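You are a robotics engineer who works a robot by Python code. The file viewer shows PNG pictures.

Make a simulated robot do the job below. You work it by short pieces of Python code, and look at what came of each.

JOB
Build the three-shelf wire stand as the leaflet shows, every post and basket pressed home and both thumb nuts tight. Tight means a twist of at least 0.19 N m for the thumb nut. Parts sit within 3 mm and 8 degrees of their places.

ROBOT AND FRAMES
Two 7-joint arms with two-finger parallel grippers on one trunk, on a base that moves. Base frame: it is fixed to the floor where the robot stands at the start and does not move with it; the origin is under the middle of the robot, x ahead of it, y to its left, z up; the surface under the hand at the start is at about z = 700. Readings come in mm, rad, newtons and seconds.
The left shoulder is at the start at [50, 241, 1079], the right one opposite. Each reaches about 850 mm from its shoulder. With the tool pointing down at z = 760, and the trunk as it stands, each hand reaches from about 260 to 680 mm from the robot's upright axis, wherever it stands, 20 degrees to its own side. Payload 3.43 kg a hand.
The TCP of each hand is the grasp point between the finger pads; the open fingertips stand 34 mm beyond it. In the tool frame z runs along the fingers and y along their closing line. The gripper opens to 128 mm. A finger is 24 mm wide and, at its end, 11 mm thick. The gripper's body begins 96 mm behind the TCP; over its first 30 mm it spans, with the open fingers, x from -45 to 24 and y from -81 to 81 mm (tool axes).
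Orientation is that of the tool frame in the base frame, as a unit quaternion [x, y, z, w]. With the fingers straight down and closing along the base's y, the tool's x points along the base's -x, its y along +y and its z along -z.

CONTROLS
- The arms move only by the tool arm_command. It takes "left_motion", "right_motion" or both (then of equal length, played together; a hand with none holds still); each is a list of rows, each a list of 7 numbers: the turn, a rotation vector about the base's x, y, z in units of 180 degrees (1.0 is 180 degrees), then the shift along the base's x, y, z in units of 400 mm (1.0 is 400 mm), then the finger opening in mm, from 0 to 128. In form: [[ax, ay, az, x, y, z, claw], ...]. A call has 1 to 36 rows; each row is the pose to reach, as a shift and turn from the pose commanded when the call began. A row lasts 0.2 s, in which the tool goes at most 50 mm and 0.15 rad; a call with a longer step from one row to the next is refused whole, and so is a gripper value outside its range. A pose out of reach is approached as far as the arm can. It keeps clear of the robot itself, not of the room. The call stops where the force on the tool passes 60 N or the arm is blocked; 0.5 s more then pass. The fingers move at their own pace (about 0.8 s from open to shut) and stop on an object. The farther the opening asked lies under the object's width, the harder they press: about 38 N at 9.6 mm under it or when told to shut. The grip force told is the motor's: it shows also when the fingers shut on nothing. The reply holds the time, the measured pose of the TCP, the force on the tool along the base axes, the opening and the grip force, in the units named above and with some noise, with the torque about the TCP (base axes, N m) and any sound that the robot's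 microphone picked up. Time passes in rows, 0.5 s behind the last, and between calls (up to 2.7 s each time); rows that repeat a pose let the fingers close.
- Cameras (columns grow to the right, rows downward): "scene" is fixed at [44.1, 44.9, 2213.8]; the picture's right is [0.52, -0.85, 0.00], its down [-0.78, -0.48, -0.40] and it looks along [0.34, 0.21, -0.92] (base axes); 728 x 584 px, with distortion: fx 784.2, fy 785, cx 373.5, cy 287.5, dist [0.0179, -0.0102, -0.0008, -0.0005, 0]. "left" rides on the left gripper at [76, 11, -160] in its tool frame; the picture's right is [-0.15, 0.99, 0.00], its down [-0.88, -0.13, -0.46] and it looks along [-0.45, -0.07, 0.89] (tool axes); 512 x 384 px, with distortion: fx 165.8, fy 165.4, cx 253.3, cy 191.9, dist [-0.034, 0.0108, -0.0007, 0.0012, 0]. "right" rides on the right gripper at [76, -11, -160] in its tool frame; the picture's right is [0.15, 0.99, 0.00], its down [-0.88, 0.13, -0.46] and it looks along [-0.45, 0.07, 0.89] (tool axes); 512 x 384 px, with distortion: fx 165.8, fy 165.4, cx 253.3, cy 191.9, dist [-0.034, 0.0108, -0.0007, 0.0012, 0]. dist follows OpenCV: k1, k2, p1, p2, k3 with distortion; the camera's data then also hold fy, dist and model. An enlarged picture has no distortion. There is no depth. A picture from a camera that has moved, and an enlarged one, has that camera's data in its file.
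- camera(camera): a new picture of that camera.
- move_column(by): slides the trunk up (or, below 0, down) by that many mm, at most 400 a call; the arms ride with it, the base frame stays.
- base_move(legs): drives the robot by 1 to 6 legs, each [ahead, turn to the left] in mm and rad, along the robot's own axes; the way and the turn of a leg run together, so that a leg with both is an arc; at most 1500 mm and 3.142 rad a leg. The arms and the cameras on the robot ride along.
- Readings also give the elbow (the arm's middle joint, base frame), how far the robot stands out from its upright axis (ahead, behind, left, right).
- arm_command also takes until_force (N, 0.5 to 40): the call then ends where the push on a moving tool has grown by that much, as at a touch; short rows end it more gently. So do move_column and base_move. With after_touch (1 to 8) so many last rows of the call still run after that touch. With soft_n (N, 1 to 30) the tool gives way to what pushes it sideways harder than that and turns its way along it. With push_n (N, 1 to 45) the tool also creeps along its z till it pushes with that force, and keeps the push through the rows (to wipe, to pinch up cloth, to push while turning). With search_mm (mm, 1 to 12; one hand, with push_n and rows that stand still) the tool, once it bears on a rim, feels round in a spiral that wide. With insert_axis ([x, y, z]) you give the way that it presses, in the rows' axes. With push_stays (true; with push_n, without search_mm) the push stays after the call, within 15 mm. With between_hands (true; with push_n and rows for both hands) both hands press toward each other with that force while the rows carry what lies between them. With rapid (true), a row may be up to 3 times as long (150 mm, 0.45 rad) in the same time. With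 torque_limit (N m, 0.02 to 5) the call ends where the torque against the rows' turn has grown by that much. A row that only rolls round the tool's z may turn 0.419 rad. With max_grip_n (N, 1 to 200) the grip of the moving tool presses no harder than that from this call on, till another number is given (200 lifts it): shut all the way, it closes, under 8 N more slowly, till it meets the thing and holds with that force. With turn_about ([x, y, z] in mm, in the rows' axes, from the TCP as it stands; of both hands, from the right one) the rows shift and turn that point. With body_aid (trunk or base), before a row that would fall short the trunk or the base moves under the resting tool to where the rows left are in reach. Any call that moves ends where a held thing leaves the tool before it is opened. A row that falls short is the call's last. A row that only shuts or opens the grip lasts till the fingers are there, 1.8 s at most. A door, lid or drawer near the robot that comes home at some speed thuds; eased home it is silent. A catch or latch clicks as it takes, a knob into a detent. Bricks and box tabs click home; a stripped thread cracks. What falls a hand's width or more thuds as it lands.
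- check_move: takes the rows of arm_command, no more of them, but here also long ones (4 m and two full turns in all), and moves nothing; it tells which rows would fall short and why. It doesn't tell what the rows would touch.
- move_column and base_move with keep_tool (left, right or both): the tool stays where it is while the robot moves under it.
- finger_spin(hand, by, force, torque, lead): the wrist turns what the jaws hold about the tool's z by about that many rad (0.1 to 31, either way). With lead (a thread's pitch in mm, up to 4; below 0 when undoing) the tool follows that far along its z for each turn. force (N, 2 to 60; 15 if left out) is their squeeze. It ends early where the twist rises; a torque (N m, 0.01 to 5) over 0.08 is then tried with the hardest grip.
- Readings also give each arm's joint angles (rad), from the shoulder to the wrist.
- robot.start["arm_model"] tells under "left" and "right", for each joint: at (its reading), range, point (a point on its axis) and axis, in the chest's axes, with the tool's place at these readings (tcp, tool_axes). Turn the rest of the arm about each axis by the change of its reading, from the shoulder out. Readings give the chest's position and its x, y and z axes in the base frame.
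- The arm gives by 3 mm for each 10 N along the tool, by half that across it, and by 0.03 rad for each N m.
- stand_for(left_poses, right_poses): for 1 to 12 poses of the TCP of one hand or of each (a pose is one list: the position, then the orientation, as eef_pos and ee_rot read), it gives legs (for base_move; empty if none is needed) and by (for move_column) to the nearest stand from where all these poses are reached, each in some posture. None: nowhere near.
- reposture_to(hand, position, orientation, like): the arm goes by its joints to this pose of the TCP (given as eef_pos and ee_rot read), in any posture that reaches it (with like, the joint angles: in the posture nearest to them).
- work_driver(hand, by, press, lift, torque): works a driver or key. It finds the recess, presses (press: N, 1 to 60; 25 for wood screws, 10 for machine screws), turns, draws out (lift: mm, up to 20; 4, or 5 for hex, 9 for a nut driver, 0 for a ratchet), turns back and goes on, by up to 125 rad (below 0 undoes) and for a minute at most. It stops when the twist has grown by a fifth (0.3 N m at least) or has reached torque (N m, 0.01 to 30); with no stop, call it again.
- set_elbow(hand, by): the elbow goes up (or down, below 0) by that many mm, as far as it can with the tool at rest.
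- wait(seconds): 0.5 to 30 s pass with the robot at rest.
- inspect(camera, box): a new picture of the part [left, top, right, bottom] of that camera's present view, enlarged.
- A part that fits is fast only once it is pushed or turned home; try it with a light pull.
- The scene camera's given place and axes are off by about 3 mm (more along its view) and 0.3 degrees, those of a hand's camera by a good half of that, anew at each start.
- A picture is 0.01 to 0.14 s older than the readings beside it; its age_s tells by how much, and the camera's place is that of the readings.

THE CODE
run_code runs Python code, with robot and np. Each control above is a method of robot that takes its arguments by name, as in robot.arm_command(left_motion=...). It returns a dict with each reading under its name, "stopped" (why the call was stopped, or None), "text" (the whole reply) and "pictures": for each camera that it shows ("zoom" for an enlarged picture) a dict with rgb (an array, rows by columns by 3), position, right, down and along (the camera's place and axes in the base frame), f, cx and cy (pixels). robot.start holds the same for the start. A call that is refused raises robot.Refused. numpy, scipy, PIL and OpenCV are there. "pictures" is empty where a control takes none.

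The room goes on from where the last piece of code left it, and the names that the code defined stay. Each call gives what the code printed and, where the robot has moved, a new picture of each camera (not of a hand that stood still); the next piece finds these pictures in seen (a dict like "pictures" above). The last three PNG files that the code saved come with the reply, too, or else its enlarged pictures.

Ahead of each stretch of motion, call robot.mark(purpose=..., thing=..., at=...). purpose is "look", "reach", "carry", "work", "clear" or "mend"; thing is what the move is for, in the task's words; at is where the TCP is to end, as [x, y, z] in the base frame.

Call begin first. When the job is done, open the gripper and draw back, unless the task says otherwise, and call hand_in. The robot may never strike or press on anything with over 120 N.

Request:
begin()

```text
The code runs in /workdir/runs/start0.
time: 0.0
left_eef_pos: [342.6, 375.6, 1058.4]
left_ee_rot: [-0.001, 1.0, 0.0, 0.0]
left_wrist_force: [0.4, -0.5, -0.6]
left_torque: [0.0, -0.04, 0.0]
left_gripper_width: 128.1
left_gripper_force: 0.0
left_joint angles: [-0.049, 2.108, 0.426, 1.899, 2.201, -1.698, 0.504]
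left_elbow: [77.5, 504.7, 1241.0]
right_eef_pos: [366.5, 67.5, 999.6]
right_ee_rot: [0.0, 1.0, 0.0, 0.0]
right_wrist_force: [-0.5, -0.6, -0.1]
right_torque: [-0.03, -0.01, 0.01]
right_gripper_width: 128.4
right_gripper_force: 0.1
right_joint angles: [1.688, -0.035, -1.189, 1.525, 1.679, -1.951, 1.604]
right_elbow: [354.4, -212.8, 1122.7]
trunk travel left (down, up): [-250.0, 151.0]
robot x, y, heading: [-2.5, -0.2, -0.007]
stands out: [419.0, 280.0, 576.0, 296.0]
chest position: [-0.4, 0.1, 1078.5]
chest axes: [[1.0, 0.0, 0.0], [0.0, 1.0, 0.0], [0.0, 0.0, 1.0]]
at 0 s; pictures: scene, right, left
```

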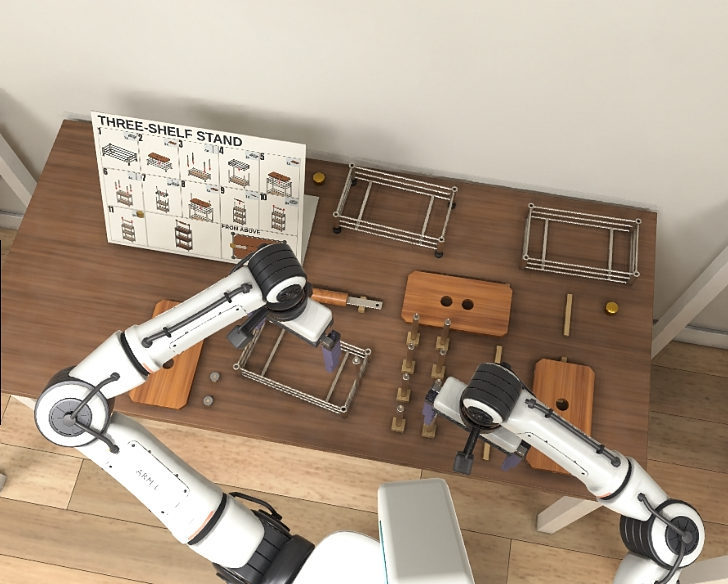

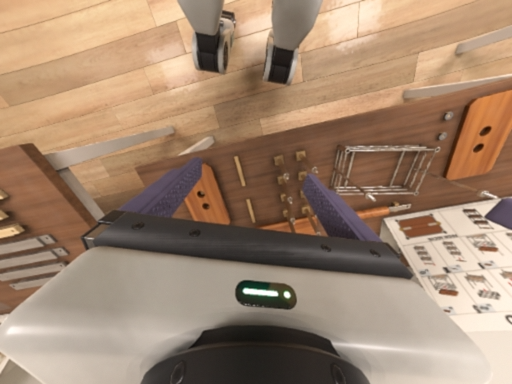

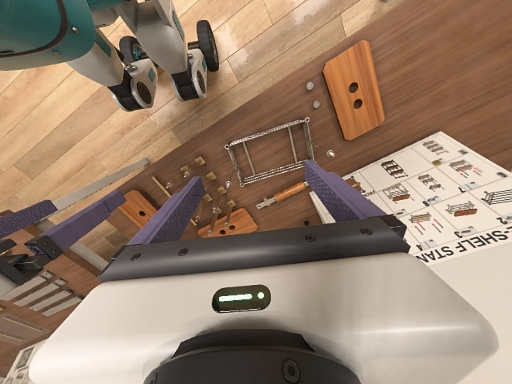

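```python
import numpy as np
from PIL import Image
print(robot.start.keys())
def save(p,name): Image.fromarray(p['rgb'].astype(np.uint8)).save(name)
r=robot.inspect(camera='scene',box=[85,105,315,265])
p=r['pictures']['zoom']; print(p['rgb'].shape, {k:v for k,v in p.items() if k!='rgb'})
save(p,'leaf.png')
r=robot.inspect(camera='scene',box=[90,110,210,200]); save(r['pictures']['zoom'],'leaf1.png')
r=robot.inspect(camera='scene',box=[190,125,310,215]); save(r['pictures']['zoom'],'leaf2.png')
```

```text
dict_keys(['stopped', 'text', 'time', 'left_eef_pos', 'left_ee_rot', 'left_wrist_force', 'left_torque', 'left_gripper_width', 'left_gripper_force', 'left_joint angles', 'left_elbow', 'right_eef_pos', 'right_ee_rot', 'right_wrist_force', 'right_torque', 'right_gripper_width', 'right_gripper_force', 'right_joint angles', 'right_elbow', 'trunk travel left (down, up)', 'robot x, y, heading', 'stands out', 'chest position', 'chest axes', 'pictures', 'arm_model'])
(581, 728, 3) {'position': array([  44.1,   44.9, 2213.8]), 'right': array([ 0.5223, -0.8528,  0.    ]), 'down': array([-0.7818, -0.4788, -0.3995]), 'along': array([ 0.3407,  0.2086, -0.9168]), 'f': 2489.6, 'cx': 913.3, 'cy': 614.9, 'age_s': 0.124}
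at 0 s; pictures: leaf.png, leaf1.png, leaf2.png
```

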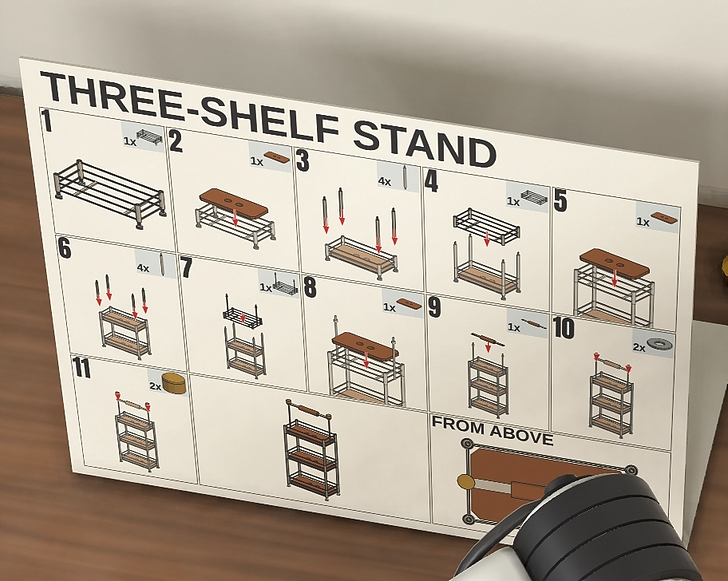

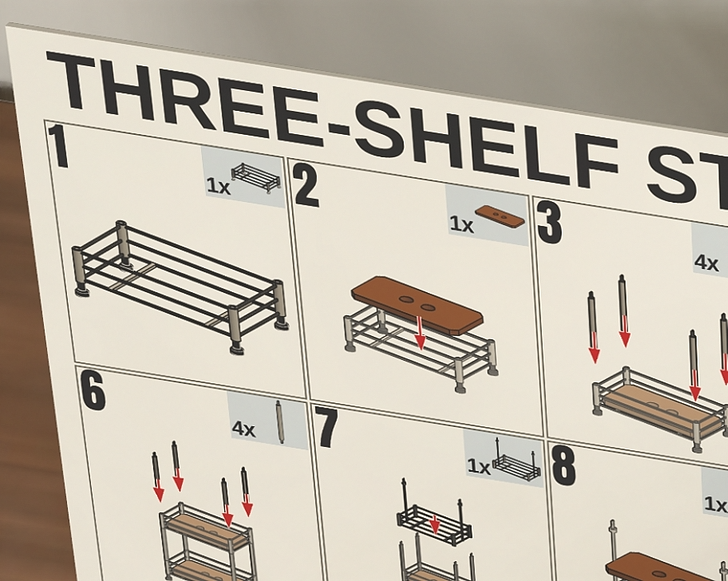

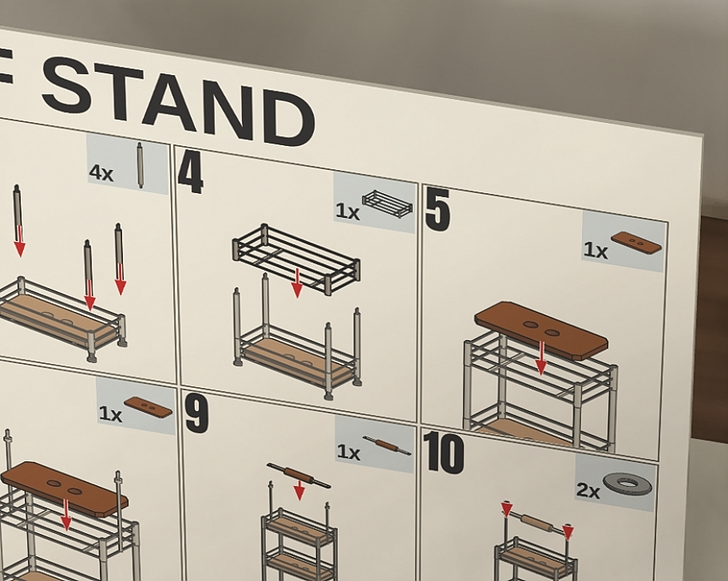

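```python
def zoom(cam,box,name=None):
    r=robot.inspect(camera=cam,box=box); p=r['pictures']['zoom']
    if name: save(p,name)
    return p
zoom('scene',[100,165,190,237],'a.png')
zoom('scene',[175,170,265,242],'b.png')
zoom('scene',[215,190,305,262],'c.png')
print(robot.start['arm_model'])
```

```text
{'left': {'at': [-0.04887, 2.10853, 0.42551, 1.89944, 2.20034, -1.69873, 0.5037], 'range': [[-1.15192, 2.96706], [-0.40143, 2.56563], [-2.56563, 2.56563], [0.03491, 2.51327], [-2.86234, 2.86234], [-2.00713, 2.00713], [-3.00197, 3.00197]], 'point': [[50.0, 176.7, 0.0], [50.0, 241.1, 0.0], [52.3, 321.0, 47.6], [76.3, 503.2, 164.8], [166.2, 472.2, 188.7], [343.6, 374.9, 214.8], [343.6, 374.9, 159.8]], 'axis': [[0.0, -1.0, 0.0], [0.9988, 0.0, -0.0489], [-0.025, -0.8589, -0.5115], [0.3741, 0.4665, -0.8015], [-0.8693, 0.4774, -0.1279], [-0.4813, -0.8766, -0.0003], [-0.0005, -0.0001, 1.0]], 'slides': [False, False, False, False, False, False, False], 'tcp': [343.7, 374.9, -21.2], 'tool_axes': [[-1.0, -0.0016, -0.0005], [-0.0016, 1.0, 0.0001], [0.0005, 0.0001, -1.0]]}, 'right': {'at': [1.68843, -0.03578, -1.18927, 1.52524, 1.67901, -1.95058, 1.60466], 'range': [[-1.15192, 2.96706], [-0.40143, 2.56563], [-2.56563, 2.56563], [0.03491, 2.51327], [-2.86234, 2.86234], [-2.00713, 2.00713], [-3.00197, 3.00197]], 'point': [[50.0, -176.8, 0.0], [50.0, -241.2, 0.0], [142.3, -237.8, 10.9], [356.1, -211.5, 43.7], [373.0, -122.6, 81.3], [366.6, 66.8, 156.9], [366.6, 66.8, 101.9]], 'axis': [[0.0, -1.0, 0.0], [0.1174, 0.0, -0.9931], [0.9925, 0.0357, 0.1173], [-0.0957, -0.3721, 0.9233], [-0.0313, 0.9282, 0.3708], [0.9994, 0.0337, 0.0002], [0.0002, 0.0001, -1.0]], 'slides': [False, False, False, False, False, False, False], 'tcp': [366.7, 66.8, -79.1], 'tool_axes': [[-1.0, 0.0002, -0.0002], [0.0002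, 1.0, 0.0001], [0.0002, 0.0001, -1.0]]}}
at 0 s; pictures: a.png, b.png, c.png
```

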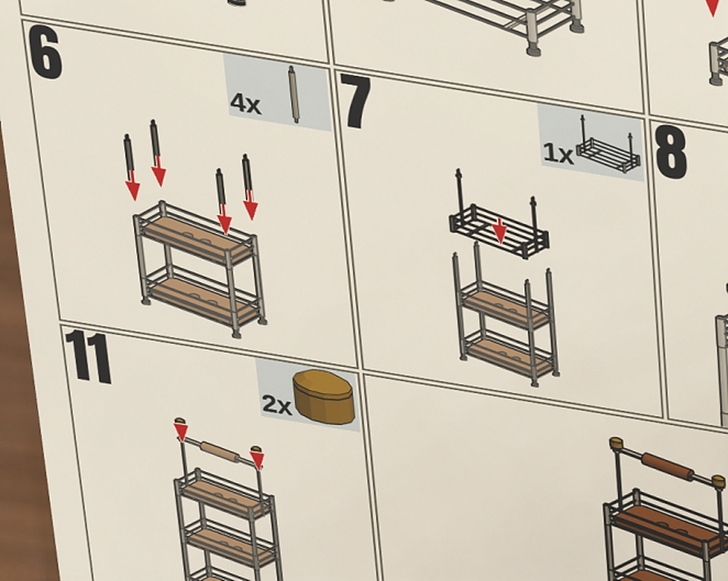

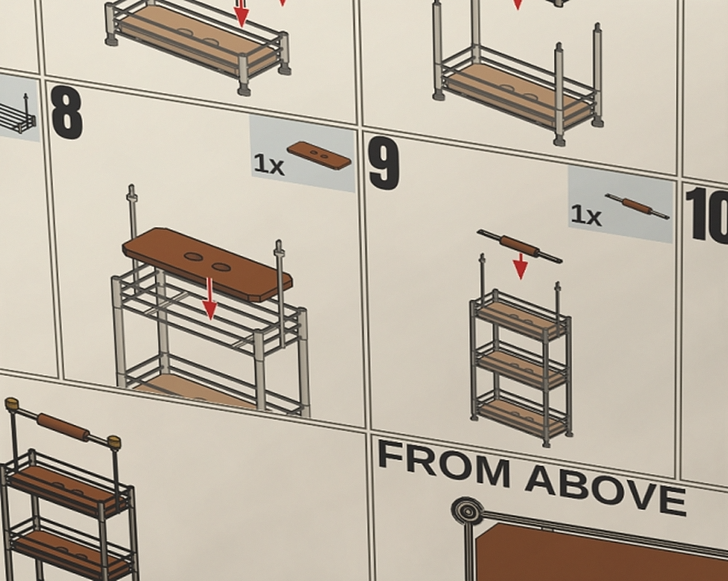

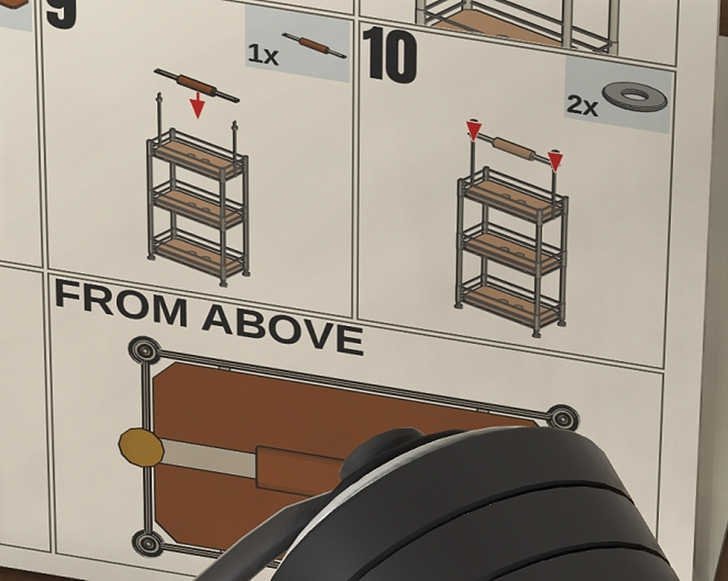

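```python
zoom('scene',[300,140,480,284],'a.png')
zoom('scene',[500,180,660,340],'b.png')
zoom('scene',[370,260,570,460],'c.png')
```

```text
at 0 s; pictures: a.png, b.png, c.png
```

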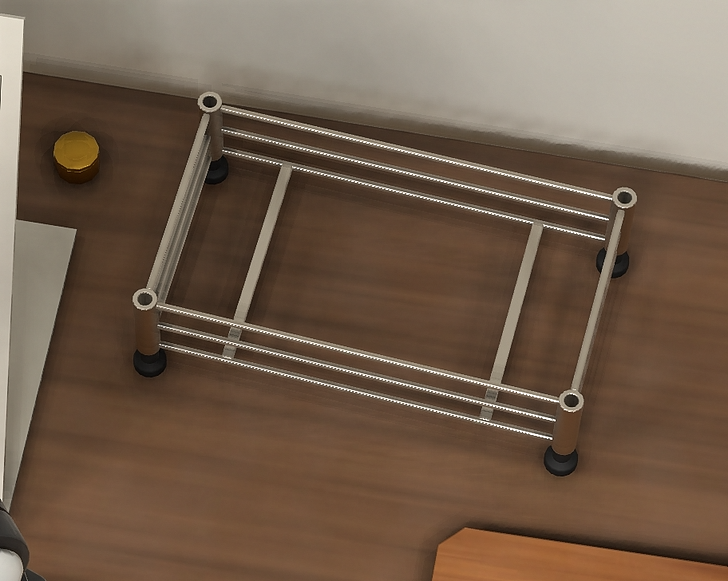

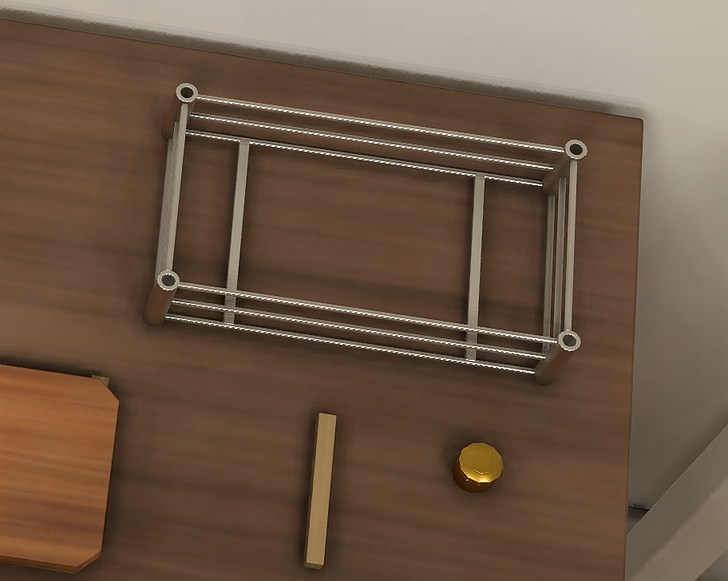

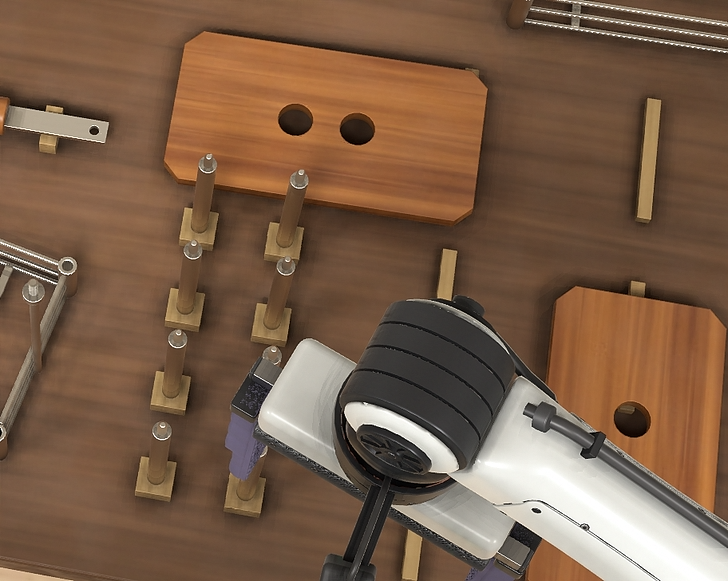

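```python
zoom('scene',[220,270,400,430],'a.png')
zoom('scene',[120,280,280,420],'b.png')
zoom('left',[170,30,400,240],'c.png')
```

```text
at 0 s; pictures: a.png, b.png, c.png
```

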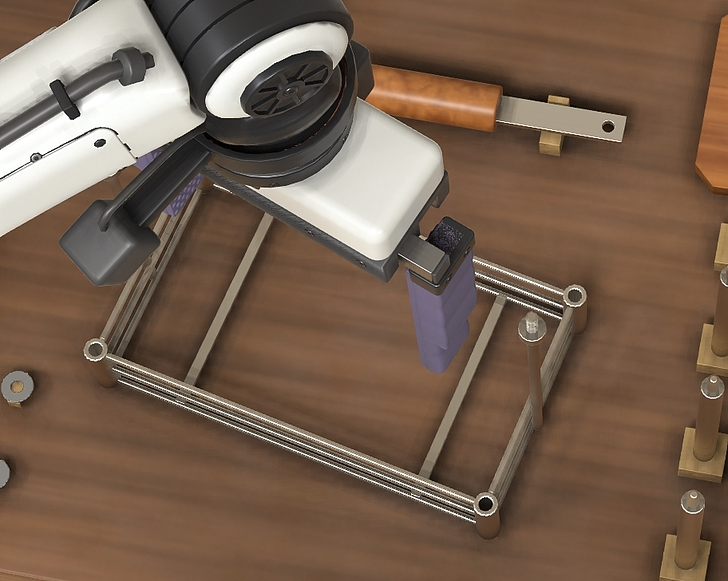

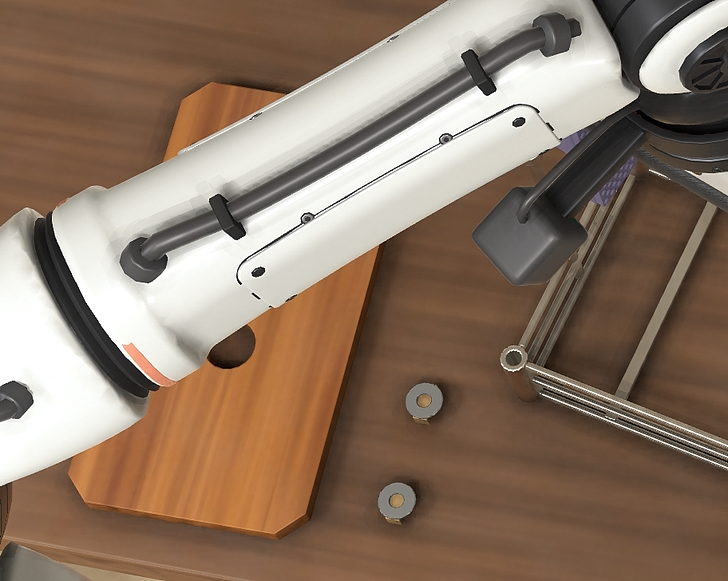

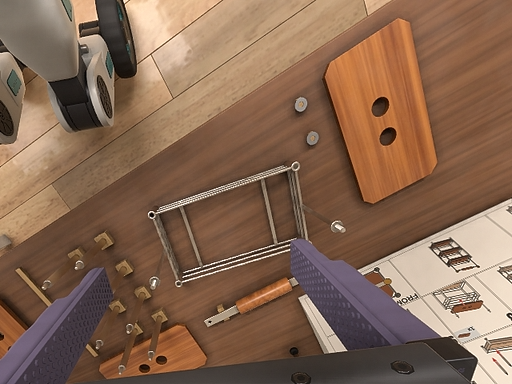

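```python
import cv2
from scipy.spatial.transform import Rotation as Rot
np.set_printoptions(precision=2,suppress=True,linewidth=160)
print({k:(v if k!='rgb' else v.shape) for k,v in robot.start['pictures']['scene'].items()})
print({k:(v if k!='rgb' else v.shape) for k,v in robot.start['pictures']['left'].items()})
def camR(p):
    return np.array([p['right'],p['down'],p['along']],float)
def ray(p,u,v):
    if p.get('dist') is not None and np.any(p.get('dist')):
        K=np.array([[p['f'],0,p['cx']],[0,p.get('fy',p['f']),p['cy']],[0,0,1]])
        x,y=cv2.undistortPoints(np.array([[[u,v]]],float),K,np.array(p['dist'],float))[0,0]
    else:
        x=(u-p['cx'])/p['f']; y=(v-p['cy'])/p.get('fy',p['f'])
    d=camR(p).T@np.array([x,y,1.]); return np.array(p['position'],float), d/np.linalg.norm(d)
def onz(p,u,v,z):
    o,d=ray(p,u,v); return o+d*(z-o[2])/d[2]
def proj(p,X):
    X=np.atleast_2d(np.array(X,float)); c=(X-p['position'])@camR(p).T
    if p.get('dist') is not None and np.any(p.get('dist')):
        K=np.array([[p['f'],0,p['cx']],[0,p.get('fy',p['f']),p['cy']],[0,0,1]])
        return cv2.projectPoints(c,np.zeros(3),np.zeros(3),K,np.array(p['dist'],float))[0][:,0]
    return np.c_[c[:,0]/c[:,2]*p['f']+p['cx'], c[:,1]/c[:,2]*p.get('fy',p['f'])+p['cy']]
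def tri(obs):
    A=np.zeros((3,3));b=np.zeros(3);rs=[]
    for p,u,v in obs:
        o,d=ray(p,u,v); M=np.eye(3)-np.outer(d,d); A+=M;b+=M@o; rs.append((o,M))
    X=np.linalg.solve(A,b); return X,[round(float(np.linalg.norm(M@(X-o))),2) for o,M in rs]
def ortho(p,z,x0,x1,y0,y1,s):
    # picture up = +x, left = +y
    xs=np.arange(x1,x0,-1/s); ys=np.arange(y1,y0,-1/s)
    Y,X=np.meshgrid(ys,xs); P=np.c_[X.ravel(),Y.ravel(),np.full(X.size,z)]
    uv=proj(p,P).reshape(*X.shape,2).astype(np.float32)
    return cv2.remap(p['rgb'].astype(np.uint8),uv[...,0],uv[...,1],cv2.INTER_CUBIC)
S0=robot.start['pictures']['scene'];L0=robot.start['pictures']['left'];R0=robot.start['pictures']['right']
im=ortho(S0,700,0,1100,-500,1000,0.7).copy()
for x in range(0,1101,100):
    cv2.line(im,(0,int((1100-x)*.7)),(im.shape[1],int((1100-x)*.7)),(0,255,255),1); cv2.putText(im,str(x),(2,int((1100-x)*.7)-2),0,0.4,(255,0,0))
for y in range(-500,1001,100):
    cv2.line(im,(int((1000-y)*.7),0),(int((1000-y)*.7),im.shape[0]),(0,255,255),1); cv2.putText(im,str(y),(int((1000-y)*.7)+2,12),0,0.4,(255,0,0))
Image.fromarray(im).save('o.png')
zoom('right',[170,130,350,265],'b.png')
zoom('left',[110,140,290,275],'c.png')
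```

```text
{'position': array([  44.1,   44.9, 2213.8]), 'right': array([ 0.52, -0.85,  0.  ]), 'down': array([-0.78, -0.48, -0.4 ]), 'along': array([ 0.34,  0.21, -0.92]), 'f': 784.2, 'cx': 373.5, 'cy': 287.5, 'fy': 785.0, 'dist': array([ 0.02, -0.01, -0.  , -0.  ,  0.  ]), 'model': 'radial', 'age_s': 0.124, 'rgb': (584, 728, 3)}
{'position': array([ 267.3,  387.1, 1217.1]), 'right': array([ 0.14,  0.99, -0.  ]), 'down': array([ 0.88, -0.13,  0.46]), 'along': array([ 0.45, -0.07, -0.89]), 'f': 165.8, 'cx': 253.3, 'cy': 191.9, 'fy': 165.4, 'dist': array([-0.03,  0.01, -0.  ,  0.  ,  0.  ]), 'model': 'radial', 'age_s': 0.12, 'rgb': (384, 512, 3)}
at 0 s; pictures: o.png, b.png, c.png
```

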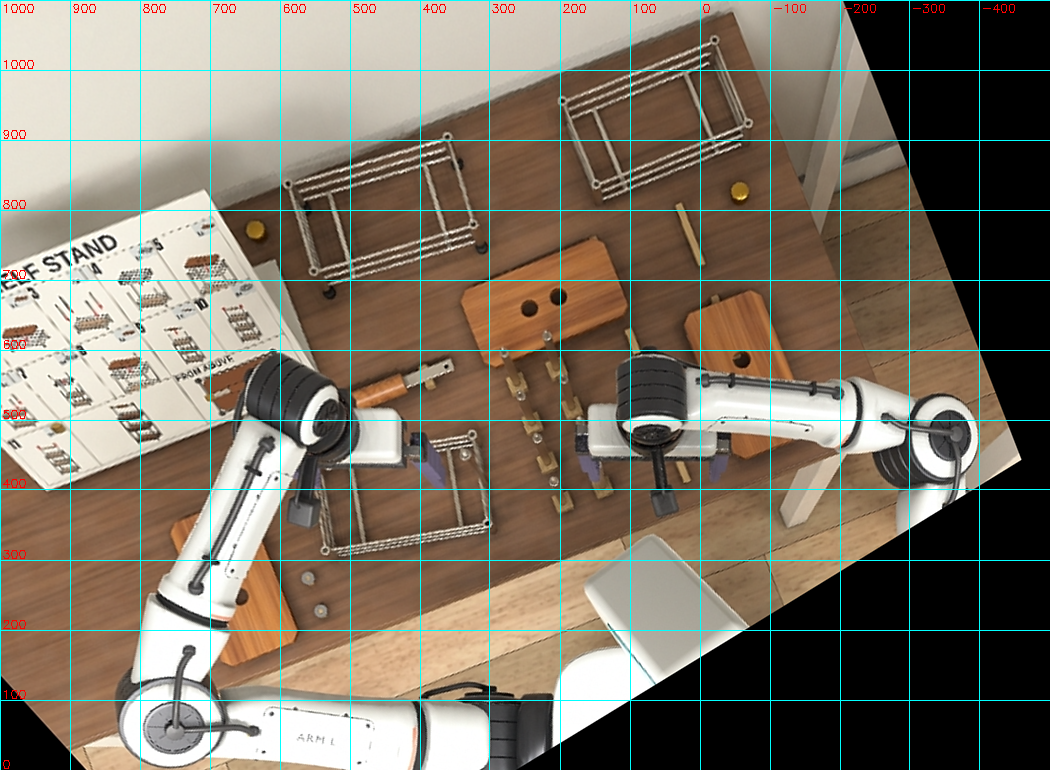

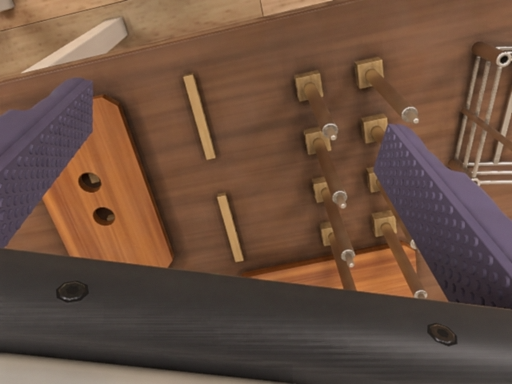

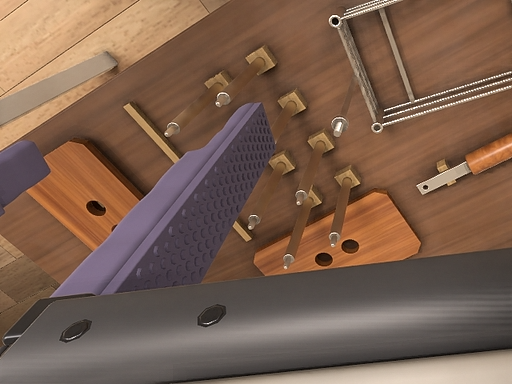

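```python
Z={}
def zm(name,cam,box):
    Z[name]=zoom(cam,box,name+'.png'); return Z[name]
zm('sA','scene',[328,155,464,264])
zm('sB','scene',[515,190,645,294])
zm('sC','scene',[230,310,376,427])
```

```text
at 0 s; pictures: sA.png, sB.png, sC.png
```

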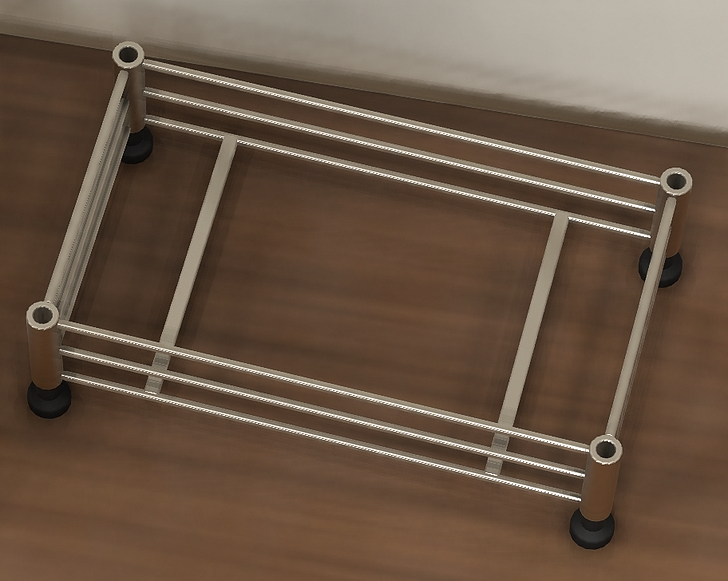

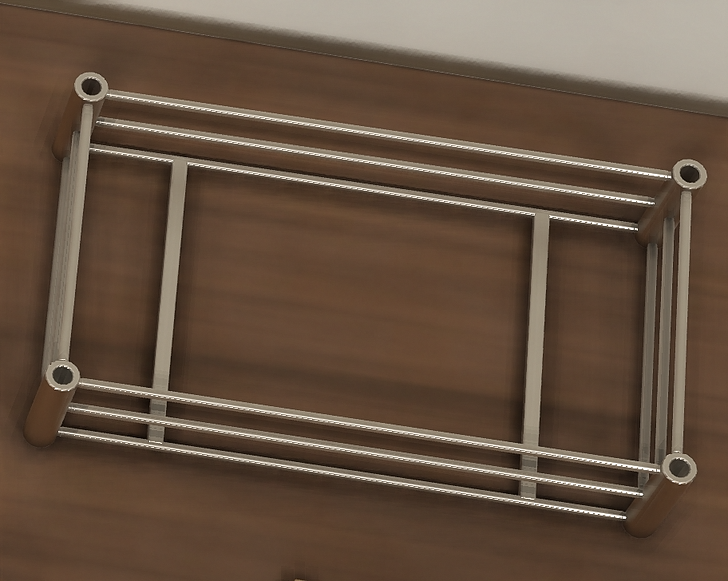

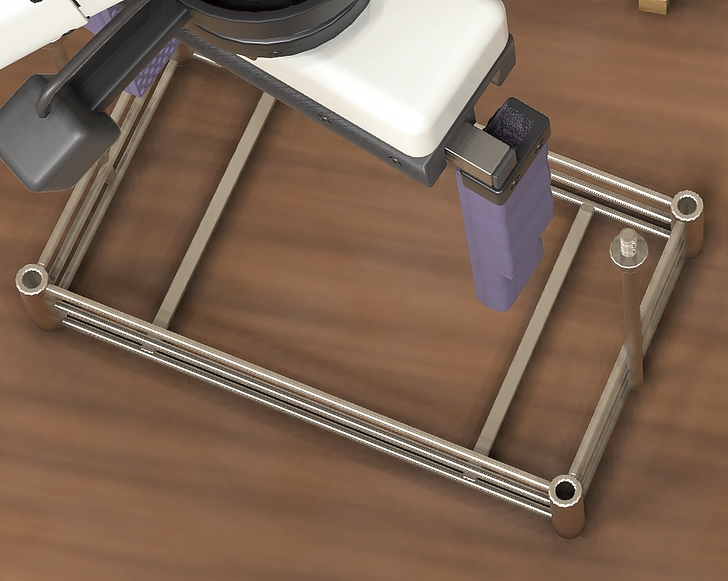

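```python
zm('sP','scene',[350,305,510,440])
zm('sB2','scene',[395,255,517,352])
zm('lC','left',[225,105,345,195])
```

```text
at 0 s; pictures: sP.png, sB2.png, lC.png
```

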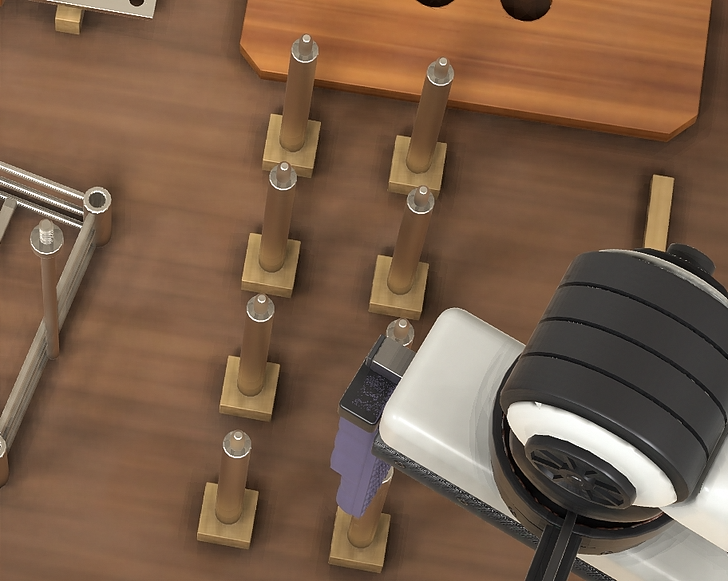

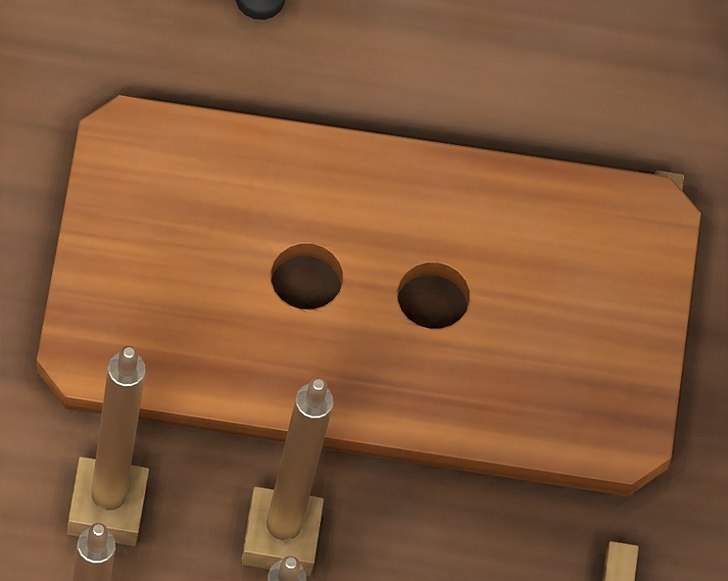

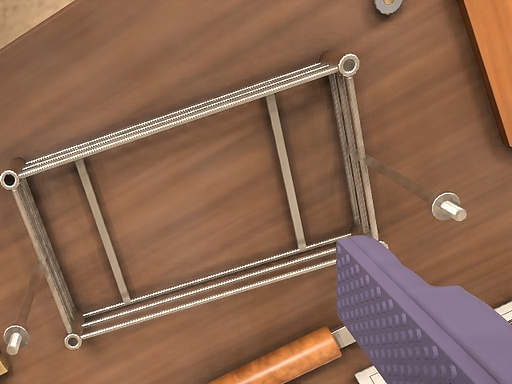

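```python
sC,lC,sA,sB,sP,sB2=[Z[k] for k in ['sC','lC','sA','sB','sP','sB2']]
print('C near-left',tri([(sC,31.5,279.5),(lC,349,65)]))
print('C near-right',tri([(sC,565.5,490.5),(lC,9.5,180)]))
print('C far-right',tri([(sC,687,206),(lC,73,341.5)]))
print('C rod collar',tri([(sC,629,252),(lC,17,338)]))
print('C rod tip',tri([(sC,628,233),(lC,12,350)]))
zm('rP','right',[265,140,335,250])
zm('lP','left',[150,140,245,245])
zm('lB1','left',[295,30,405,150])
```

```text
C near-left (array([328.76, 560.11, 620.37]), [0.71, 0.71])
C near-right (array([351.6 , 297.54, 733.94]), [4.92, 4.92])
C far-right (array([471.48, 318.57, 746.9 ]), [5.36, 5.36])
C rod collar (array([412.08, 305.25, 864.45]), [5.62, 5.62])
C rod tip (array([411.97, 305.51, 882.57]), [4.5, 4.5])
at 0 s; pictures: rP.png, lP.png, lB1.png
```

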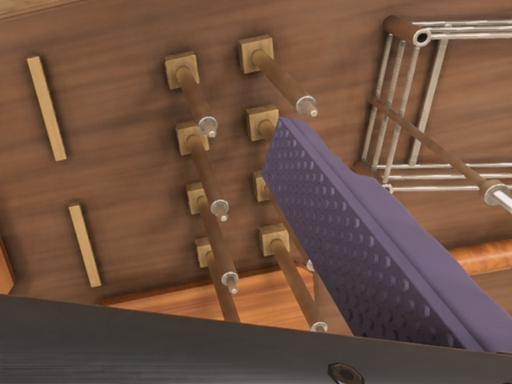

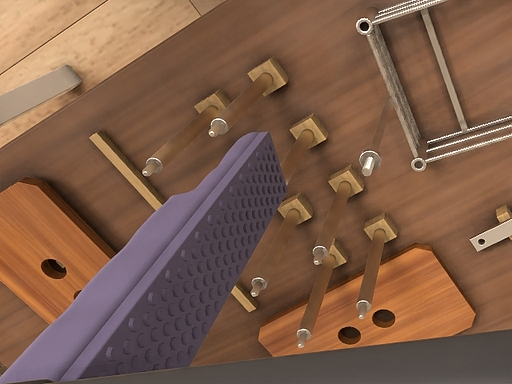

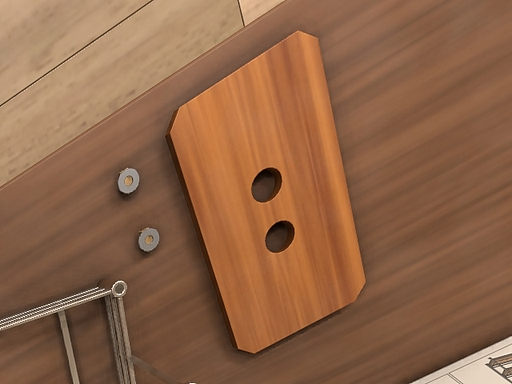

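```python
zm('sW','scene',[125,320,246,417])
zm('sH','scene',[290,250,411,347])
zm('lH','left',[240,160,325,224])
```

```text
at 0 s; pictures: sW.png, sH.png, lH.png
```

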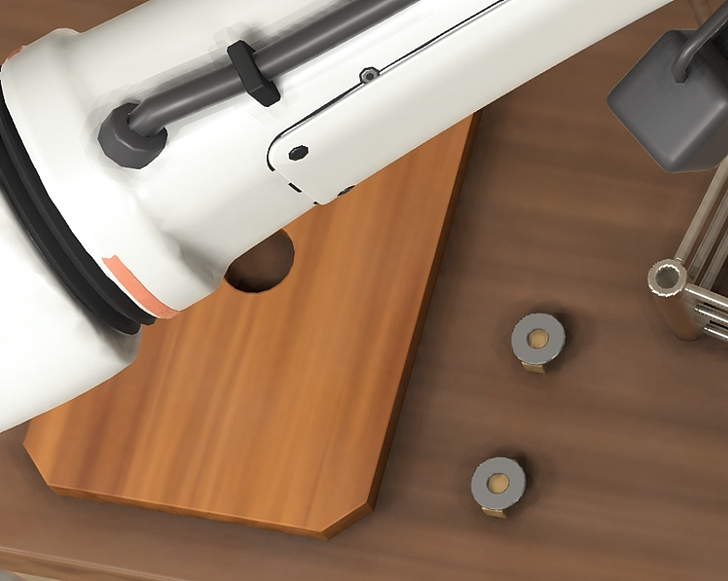

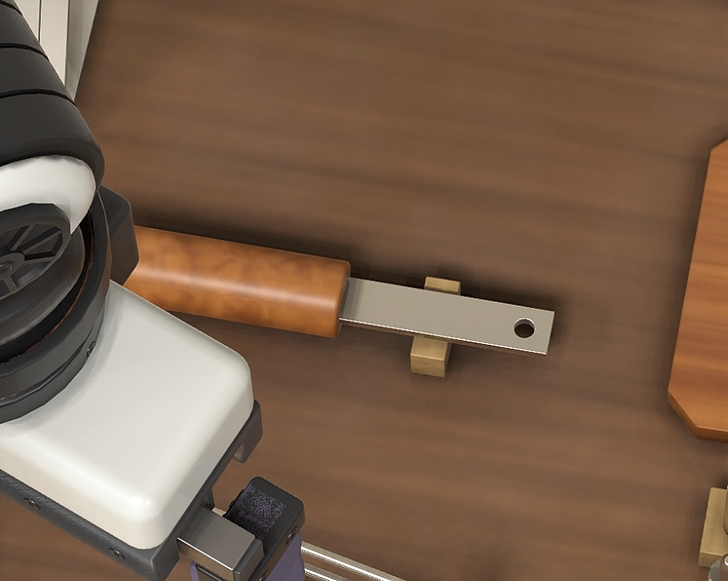

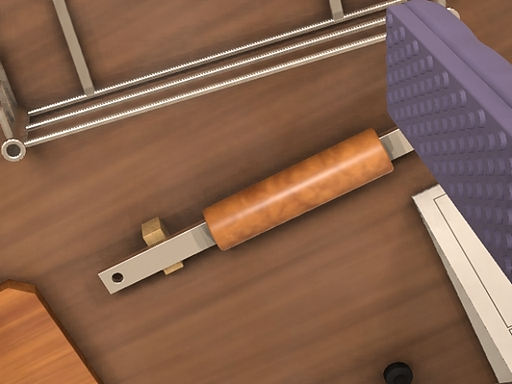

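```python
from scipy.optimize import least_squares
CAMOF={}
for k in Z: CAMOF[k]={'s':'scene','l':'left','r':'right'}[k[0]]
COR={'scene':np.zeros(6),'left':np.zeros(6),'right':np.zeros(6)}
def cor(p,c):
    R=camR(p); 
    U,_,Vt=np.linalg.svd(R); R=U@Vt
    R2=Rot.from_rotvec(c[:3]).as_matrix()@R
    q=dict(p); q['right'],q['down'],q['along']=R2; q['position']=np.array(p['position'])+R.T@c[3:]
    return q
def P(k): return cor(Z[k],COR[CAMOF[k]])
OBS=[]
def ob(pt,*a):
    for i in range(0,len(a),3): OBS.append((pt,a[i],a[i+1],a[i+2]))
ob('Cnl','sC',31.5,279.5,'lC',349,65,'lB1',119.5,289,'sW',667,277)
ob('Cnr','sC',565.5,490.5,'lC',9.5,180,'lP',364.5,26,'rP',422,37)
ob('Cfr','sC',687,206,'lC',73,341.5,'lP',418.5,164.5,'lH',13.5,150,'rP',388,188,'sP',97,200)
ob('CrodR','sC',629,252,'lC',17,338,'rP',496,193,'lP',370.5,159)
ob('L1t','sP',238,435,'lP',211,134,'rP',312,113)
ob('L1s','sP',236.5,444,'lP',218,127,'rP',305,105)
ob('R1t','lP',147,173,'rP',212,133)
ob('R1s','lP',153,166,'rP',207,126)
ob('R2t','sP',403,323,'rP',223,218)
ob('L3t','sP',284,166,'lP',316,262)
ob('L3s','sP',283,177,'lP',320,254)
ob('L4t','sP',306,38,'lP',360,316,'sB2',129,353)
ob('L4s','sP',304,49,'lP',364,308,'rP',319,327,'sB2',126.5,369)
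ob('R3t','sP',423,190,'lP',255,293,'rP',234,291)
ob('R3s','sP',420,200,'lP',259,285,'rP',230,279)
ob('R4t','sP',442,62,'lP',301,345,'sB2',318,385)
ob('R4s','sP',440,73,'lP',304,336,'sB2',315,401)
ob('W1','sW',498.5,482.5,'lB1',128.5,180.5)
ob('W2','sW',538.5,338.5,'lB1',148.5,239.5)
ob('Hh','sH',524,328,'lH',117.5,277.5,'lP',481,241.5)
ob('B2hl','sB2',307,276,'lP',384,318.5)
ob('B2hr','sB2',433.5,295,'lP',349,335.5)
ob('B1hn','sW',259,258,'lB1',266.5,184.5)
ob('B1c1','sW',51,486,'lB1',300,31)
ob('B1c2','sW',324,531,'lB1',180,108)
PTS={}
def BA(extra=None,verbose=True):
    names=sorted({o[0] for o in OBS}); idx={n:i for i,n in enumerate(names)}
    X0=[]
    for n in names:
        if n in PTS: X0.append(PTS[n]); continue
        oo=[(P(k),u,v) for m,k,u,v in OBS if m==n]
        X0.append(tri(oo)[0] if len({CAMOF[k]+str(np.round(Z[k]['position'],-1)) for m,k,u,v in OBS if m==n})>1 else onz(*oo[0],750))
    cams=['scene','left','right']
    x0=np.r_[np.concatenate([COR[c] for c in cams]),np.ravel(X0)]
    pri=np.r_[[.0052]*3,[3,3,6],[.003]*3,[1.8]*3,[.003]*3,[1.8]*3]
    def res(x):
        X=x[18:].reshape(-1,3); r=[x[:18]/pri]; cache={}
        for n,k,u,v in OBS:
            if k not in cache: cache[k]=cor(Z[k],x[6*cams.index(CAMOF[k]):][:6])
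            r.append((proj(cache[k],X[idx[n]])[0]-(u,v))/1.0)
        if extra: r.append(np.ravel(extra({n:X[idx[n]] for n in names})))
        return np.concatenate(r)
    s=least_squares(res,x0,x_scale=np.r_[pri,np.ones(len(x0)-18)],loss='soft_l1',f_scale=2)
    for i,c in enumerate(cams): COR[c]=s.x[6*i:6*i+6]
    for n in names: PTS[n]=s.x[18:].reshape(-1,3)[idx[n]]
    r=s.fun[18:18+2*len(OBS)].reshape(-1,2)
    if verbose:
        for c in cams: print(c,np.degrees(COR[c][:3]),COR[c][3:])
        print('rms',np.sqrt((r**2).mean()),[(o[0],o[1],rr.round(1)) for o,rr in zip(OBS,r) if np.abs(rr).max()>2.2])
    return s
def ex(X):
    r=[]
    for g in (['Cnl','Cnr','Cfr'],['L1t','R1t','R2t','L3t','L4t','R3t','R4t'],['L1s','R1s','L3s','L4s','R3s','R4s'],['W1','W2'],['B1hn','B1c1','B1c2']):
        z=np.array([X[n][2] for n in g]); r+=list((z-z.mean())/0.3)
    for n in ['L1','R1','L3','L4','R3','R4']: r+=list((X[n+'t'][:2]-X[n+'s'][:2])/0.5)
    return r
s=BA(ex)
for n in PTS: print(n,PTS[n])
```

```text
scene [-0.24  0.01  0.08] [ 0.53 -2.2   1.84]
left [-0.05 -0.06 -0.05] [-0.4  -1.64 -1.15]
right [ 0.16  0.15 -0.04] [-0.26  0.8   0.92]
rms 0.5597756432624804 [('Cfr', 'rP', array([-2.3,  1.6]))]
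B1c1 [156.77 667.7  707.6 ]
B1c2 [191.5  581.94 707.6 ]
B1hn [254.89 657.38 707.61]
B2hl [664.62 246.68 710.46]
B2hr [680.09 205.37 713.43]
Cfr [474.6  320.84 746.69]
Cnl [313.9  524.16 746.67]
Cnr [352.07 299.83 746.64]
CrodR [414.07 307.24 866.09]
Hh [579.81 363.5  716.67]
L1s [390.38 198.7  826.37]
L1t [390.59 198.7  839.06]
L3s [502.99 242.54 826.39]
L3t [503.03 242.64 839.02]
L4s [559.08 264.52 826.31]
L4t [559.21 264.48 839.01]
R1s [412.32 142.61 826.43]
R1t [412.22 143.01 838.92]
R2t [468.95 164.42 838.99]
R3s [524.94 186.57 826.37]
R3t [525.02 186.61 838.95]
R4s [580.86 208.07 826.35]
R4t [580.96 208.32 838.96]
W1 [234.75 543.4  705.99]
W2 [281.54 561.41 705.99]
at 0 s; pictures: none, as the robot has not moved
```

```python
def oz(k,u,v,z): return onz(P(k),u,v,z)
A=[(42,315),(605,449),(676,182),(128,54)]  # nl nr fr fl
B=[(62,376),(680,468),(689,174),(91,87)]
for nm,k,uv in (('A','sA',A),('B','sB',B)):
  for z in (746.7,755,765,770):
    q=np.array([oz(k,u,v,z) for u,v in uv]); print(nm,z,np.linalg.norm(q-np.roll(q,-1,0),axis=1),q[:,:2].ravel())
def zof(k,xy,u,v):
    o,d=ray(P(k),u,v); t=((np.array(xy[:2])-o[:2])@d[:2])/(d[:2]@d[:2]); X=o+t*d; return X[2],np.linalg.norm(X[:2]-xy[:2])
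# board 2 corners (top)
B2=[(120,96),(80,121),(38,360),(67,398),(631,484),(670,458),(701,214),(670,177)]
for z in (708,712,716):
    q=np.array([oz('sB2',u,v,z) for u,v in B2]); print(z,np.linalg.norm(q-np.roll(q,-1,0),axis=1))
print('hole',np.linalg.norm(oz('sB2',271.5,276,711)-oz('sB2',343,276,711)),np.linalg.norm(oz('sB2',398,295,713)-oz('sB2',470,295,713)))
B1=[(300,31),(318,38),(366,283),(356,302),(252,353),(238,349),(171,133),(180,108)]
q=np.array([oz('lB1',u,v,707.6) for u,v in B1]); print(q,np.linalg.norm(q-np.roll(q,-1,0),axis=1))
print(oz('lB1',266.5,184.5,707.6),oz('lB1',279.5,236.5,707.6))
print('tube od',np.linalg.norm(oz('sB',672,174,746.7)-oz('sB',706,174,746.7)),'id',np.linalg.norm(oz('sB',679.5,174,746.7)-oz('sB',698.5,174,746.7)))
print('post od',np.linalg.norm(oz('sB2',108,369,826)-oz('sB2',145,369,826)),'pin',np.linalg.norm(oz('sB2',118.5,362,830)-oz('sB2',137.5,362,830)))
print('washer',np.linalg.norm(oz('sW',472,482.5,706)-oz('sW',525,482.5,706)),np.linalg.norm(oz('sW',487.5,482.5,706)-oz('sW',509.5,482.5,706)))
print('holder top z at L4',zof('sB2',PTS['L4s'],110,494))
print('C tube bottom',zof('sC',PTS['Cnr'],568,524), 'B')
zoom('scene',[322,330,346,375],'a.png'); zoom('left',[300,150,380,230],'b.png'); zoom('right',[295,165,375,245],'c.png')
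```

```text
A 746.7 [230.48 125.84 230.7  126.56] [701.13 541.5  766.51 320.48 887.24 355.96 822.5  577.39]
A 755 [229.18 125.13 229.4  125.84] [697.43 538.69 762.43 318.93 882.49 354.2  818.11 574.38]
A 765 [227.6  124.27 227.82 124.98] [692.97 535.31 757.52 317.05 876.75 352.09 812.82 570.75]
A 770 [226.82 123.84 227.04 124.55] [690.74 533.62 755.07 316.12 873.89 351.03 810.17 568.94]
B 746.7 [227.58 124.41 226.89 124.68] [ 821.9   149.65  907.37  -61.27 1022.47  -14.04  937.5   196.34]
B 755 [226.29 123.7  225.61 123.97] [ 817.51  149.06  902.5   -60.67 1016.95  -13.71  932.46  195.48]
B 765 [224.74 122.85 224.06 123.12] [ 812.22  148.35  896.63  -59.93 1010.29  -13.3   926.38  194.46]
B 770 [223.96 122.43 223.29 122.69] [ 809.58  148.    893.7   -59.57 1006.96  -13.09  923.34  193.95]
708 [ 17.36  92.4   17.16 194.9   16.9   92.84  17.31 195.4 ]
712 [ 17.31  92.15  17.12 194.38  16.86  92.59  17.26 194.88]
716 [ 17.27  91.91  17.07 193.87  16.81  92.35  17.21 194.36]
hole 24.876069384618607 24.973076683389298
[[157.47 669.16 707.6 ]
 [163.59 683.3  707.6 ]
 [345.38 756.43 707.6 ]
 [360.71 750.82 707.6 ]
 [393.53 661.37 707.6 ]
 [387.76 647.65 707.6 ]
 [207.01 576.01 707.6 ]
 [191.6  582.3  707.6 ]] [ 15.4  195.95  16.32  95.27  14.89 194.43  16.65  93.33]
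[254.47 657.09 707.6 ] [295.7  673.41 707.6 ]
tube od 12.895749342327838 id 7.206448161865102
post od 11.784425336643817 pin 6.037926501744517
washer 17.430995674152562 7.2355076382769665
holder top z at L4 (np.float64(710.2582268994001), np.float64(0.2449584712473161))
C tube bottom (np.float64(696.0876529644172), np.float64(0.6393887043501258)) B
at 0 s; pictures: a.png, b.png, c.png
```

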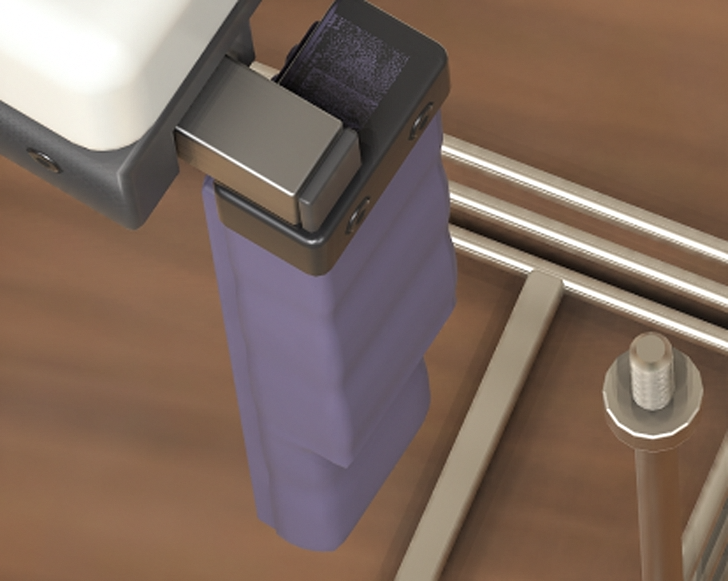

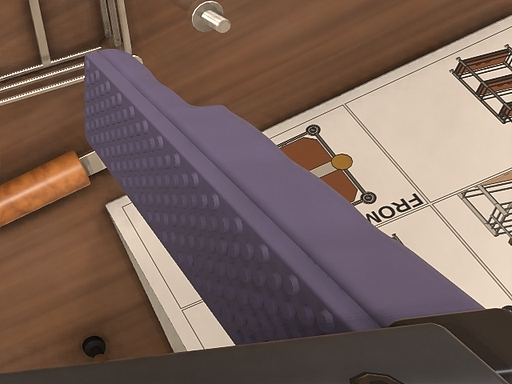

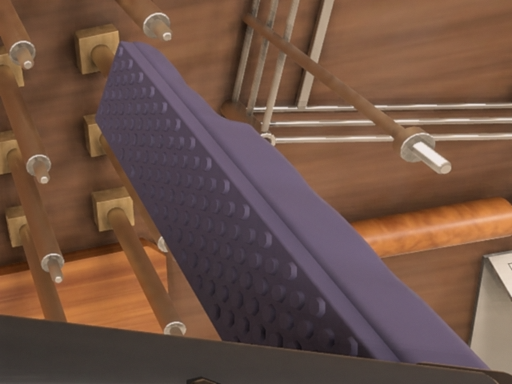

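```python
ST=robot.start
def toolT(st,h): return np.array(st[h+'_eef_pos'],float),Rot.from_quat(st[h+'_ee_rot']).as_matrix()
zm('rF','right',[295,165,375,245])
p0,R0_=toolT(ST,'right')
def in_tool(p,u,v,y,st,h):
    p0,R=toolT(st,h); o,d=ray(p,u,v); o=R.T@(o-p0); d=R.T@d; return o+d*(y-o[1])/d[1]
for uv in [(120,42),(96,120),(220,340),(370,358),(245,197),(150,215)]:
    print(uv,in_tool(P('rF'),*uv,64.2,ST,'right'))
zm('lF','left',[290,150,335,195]); zm('lF2','left',[170,165,215,210]); zm('sF','scene',[318,345,348,378])
```

```text
Traceback (most recent call last):
  File "code12", line 9, in <module>
    print(uv,in_tool(P('rF'),*uv,64.2,ST,'right'))
                     ~^^^^^^
  File "code10", line 12, in P
    def P(k): return cor(Z[k],COR[CAMOF[k]])
                                  ~~~~~^^^
KeyError: 'rF'
at 0 s; pictures: rF.png
```

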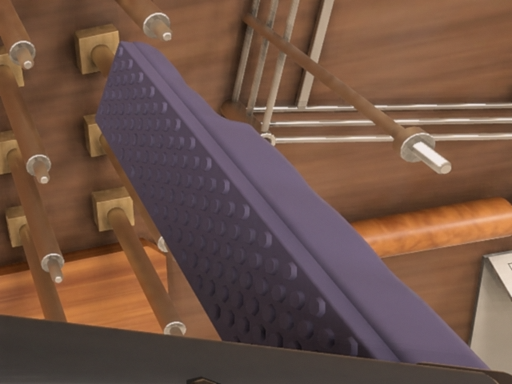

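```python
def zm(name,cam,box,sv=True):
    box=[int(round(b)) for b in box]
    r=robot.inspect(camera=cam,box=box); p=r['pictures']['zoom']
    if sv: save(p,name+'.png')
    Z[name]=p; CAMOF[name]=cam; return p
CAMOF['rF']='right'
for uv in [(120,42),(96,120),(220,340),(370,358),(245,197),(150,215)]:
    print(uv,in_tool(P('rF'),*uv,64.2,ST,'right'))
zm('lF','left',[295,150,345,190]); zm('lF2','left',[170,165,220,205]); zm('sF','scene',[318,345,348,378])
```

```text
(120, 42) [10.54 64.2  37.58]
(96, 120) [-12.85  64.2   37.21]
(220, 340) [-13.59  64.2  -50.34]
(370, 358) [ 10.29  64.2  -79.69]
(245, 197) [ 10.79  64.2  -40.16]
(150, 215) [-13.12  64.2  -10.3 ]
at 0 s; pictures: lF.png, lF2.png, sF.png
```

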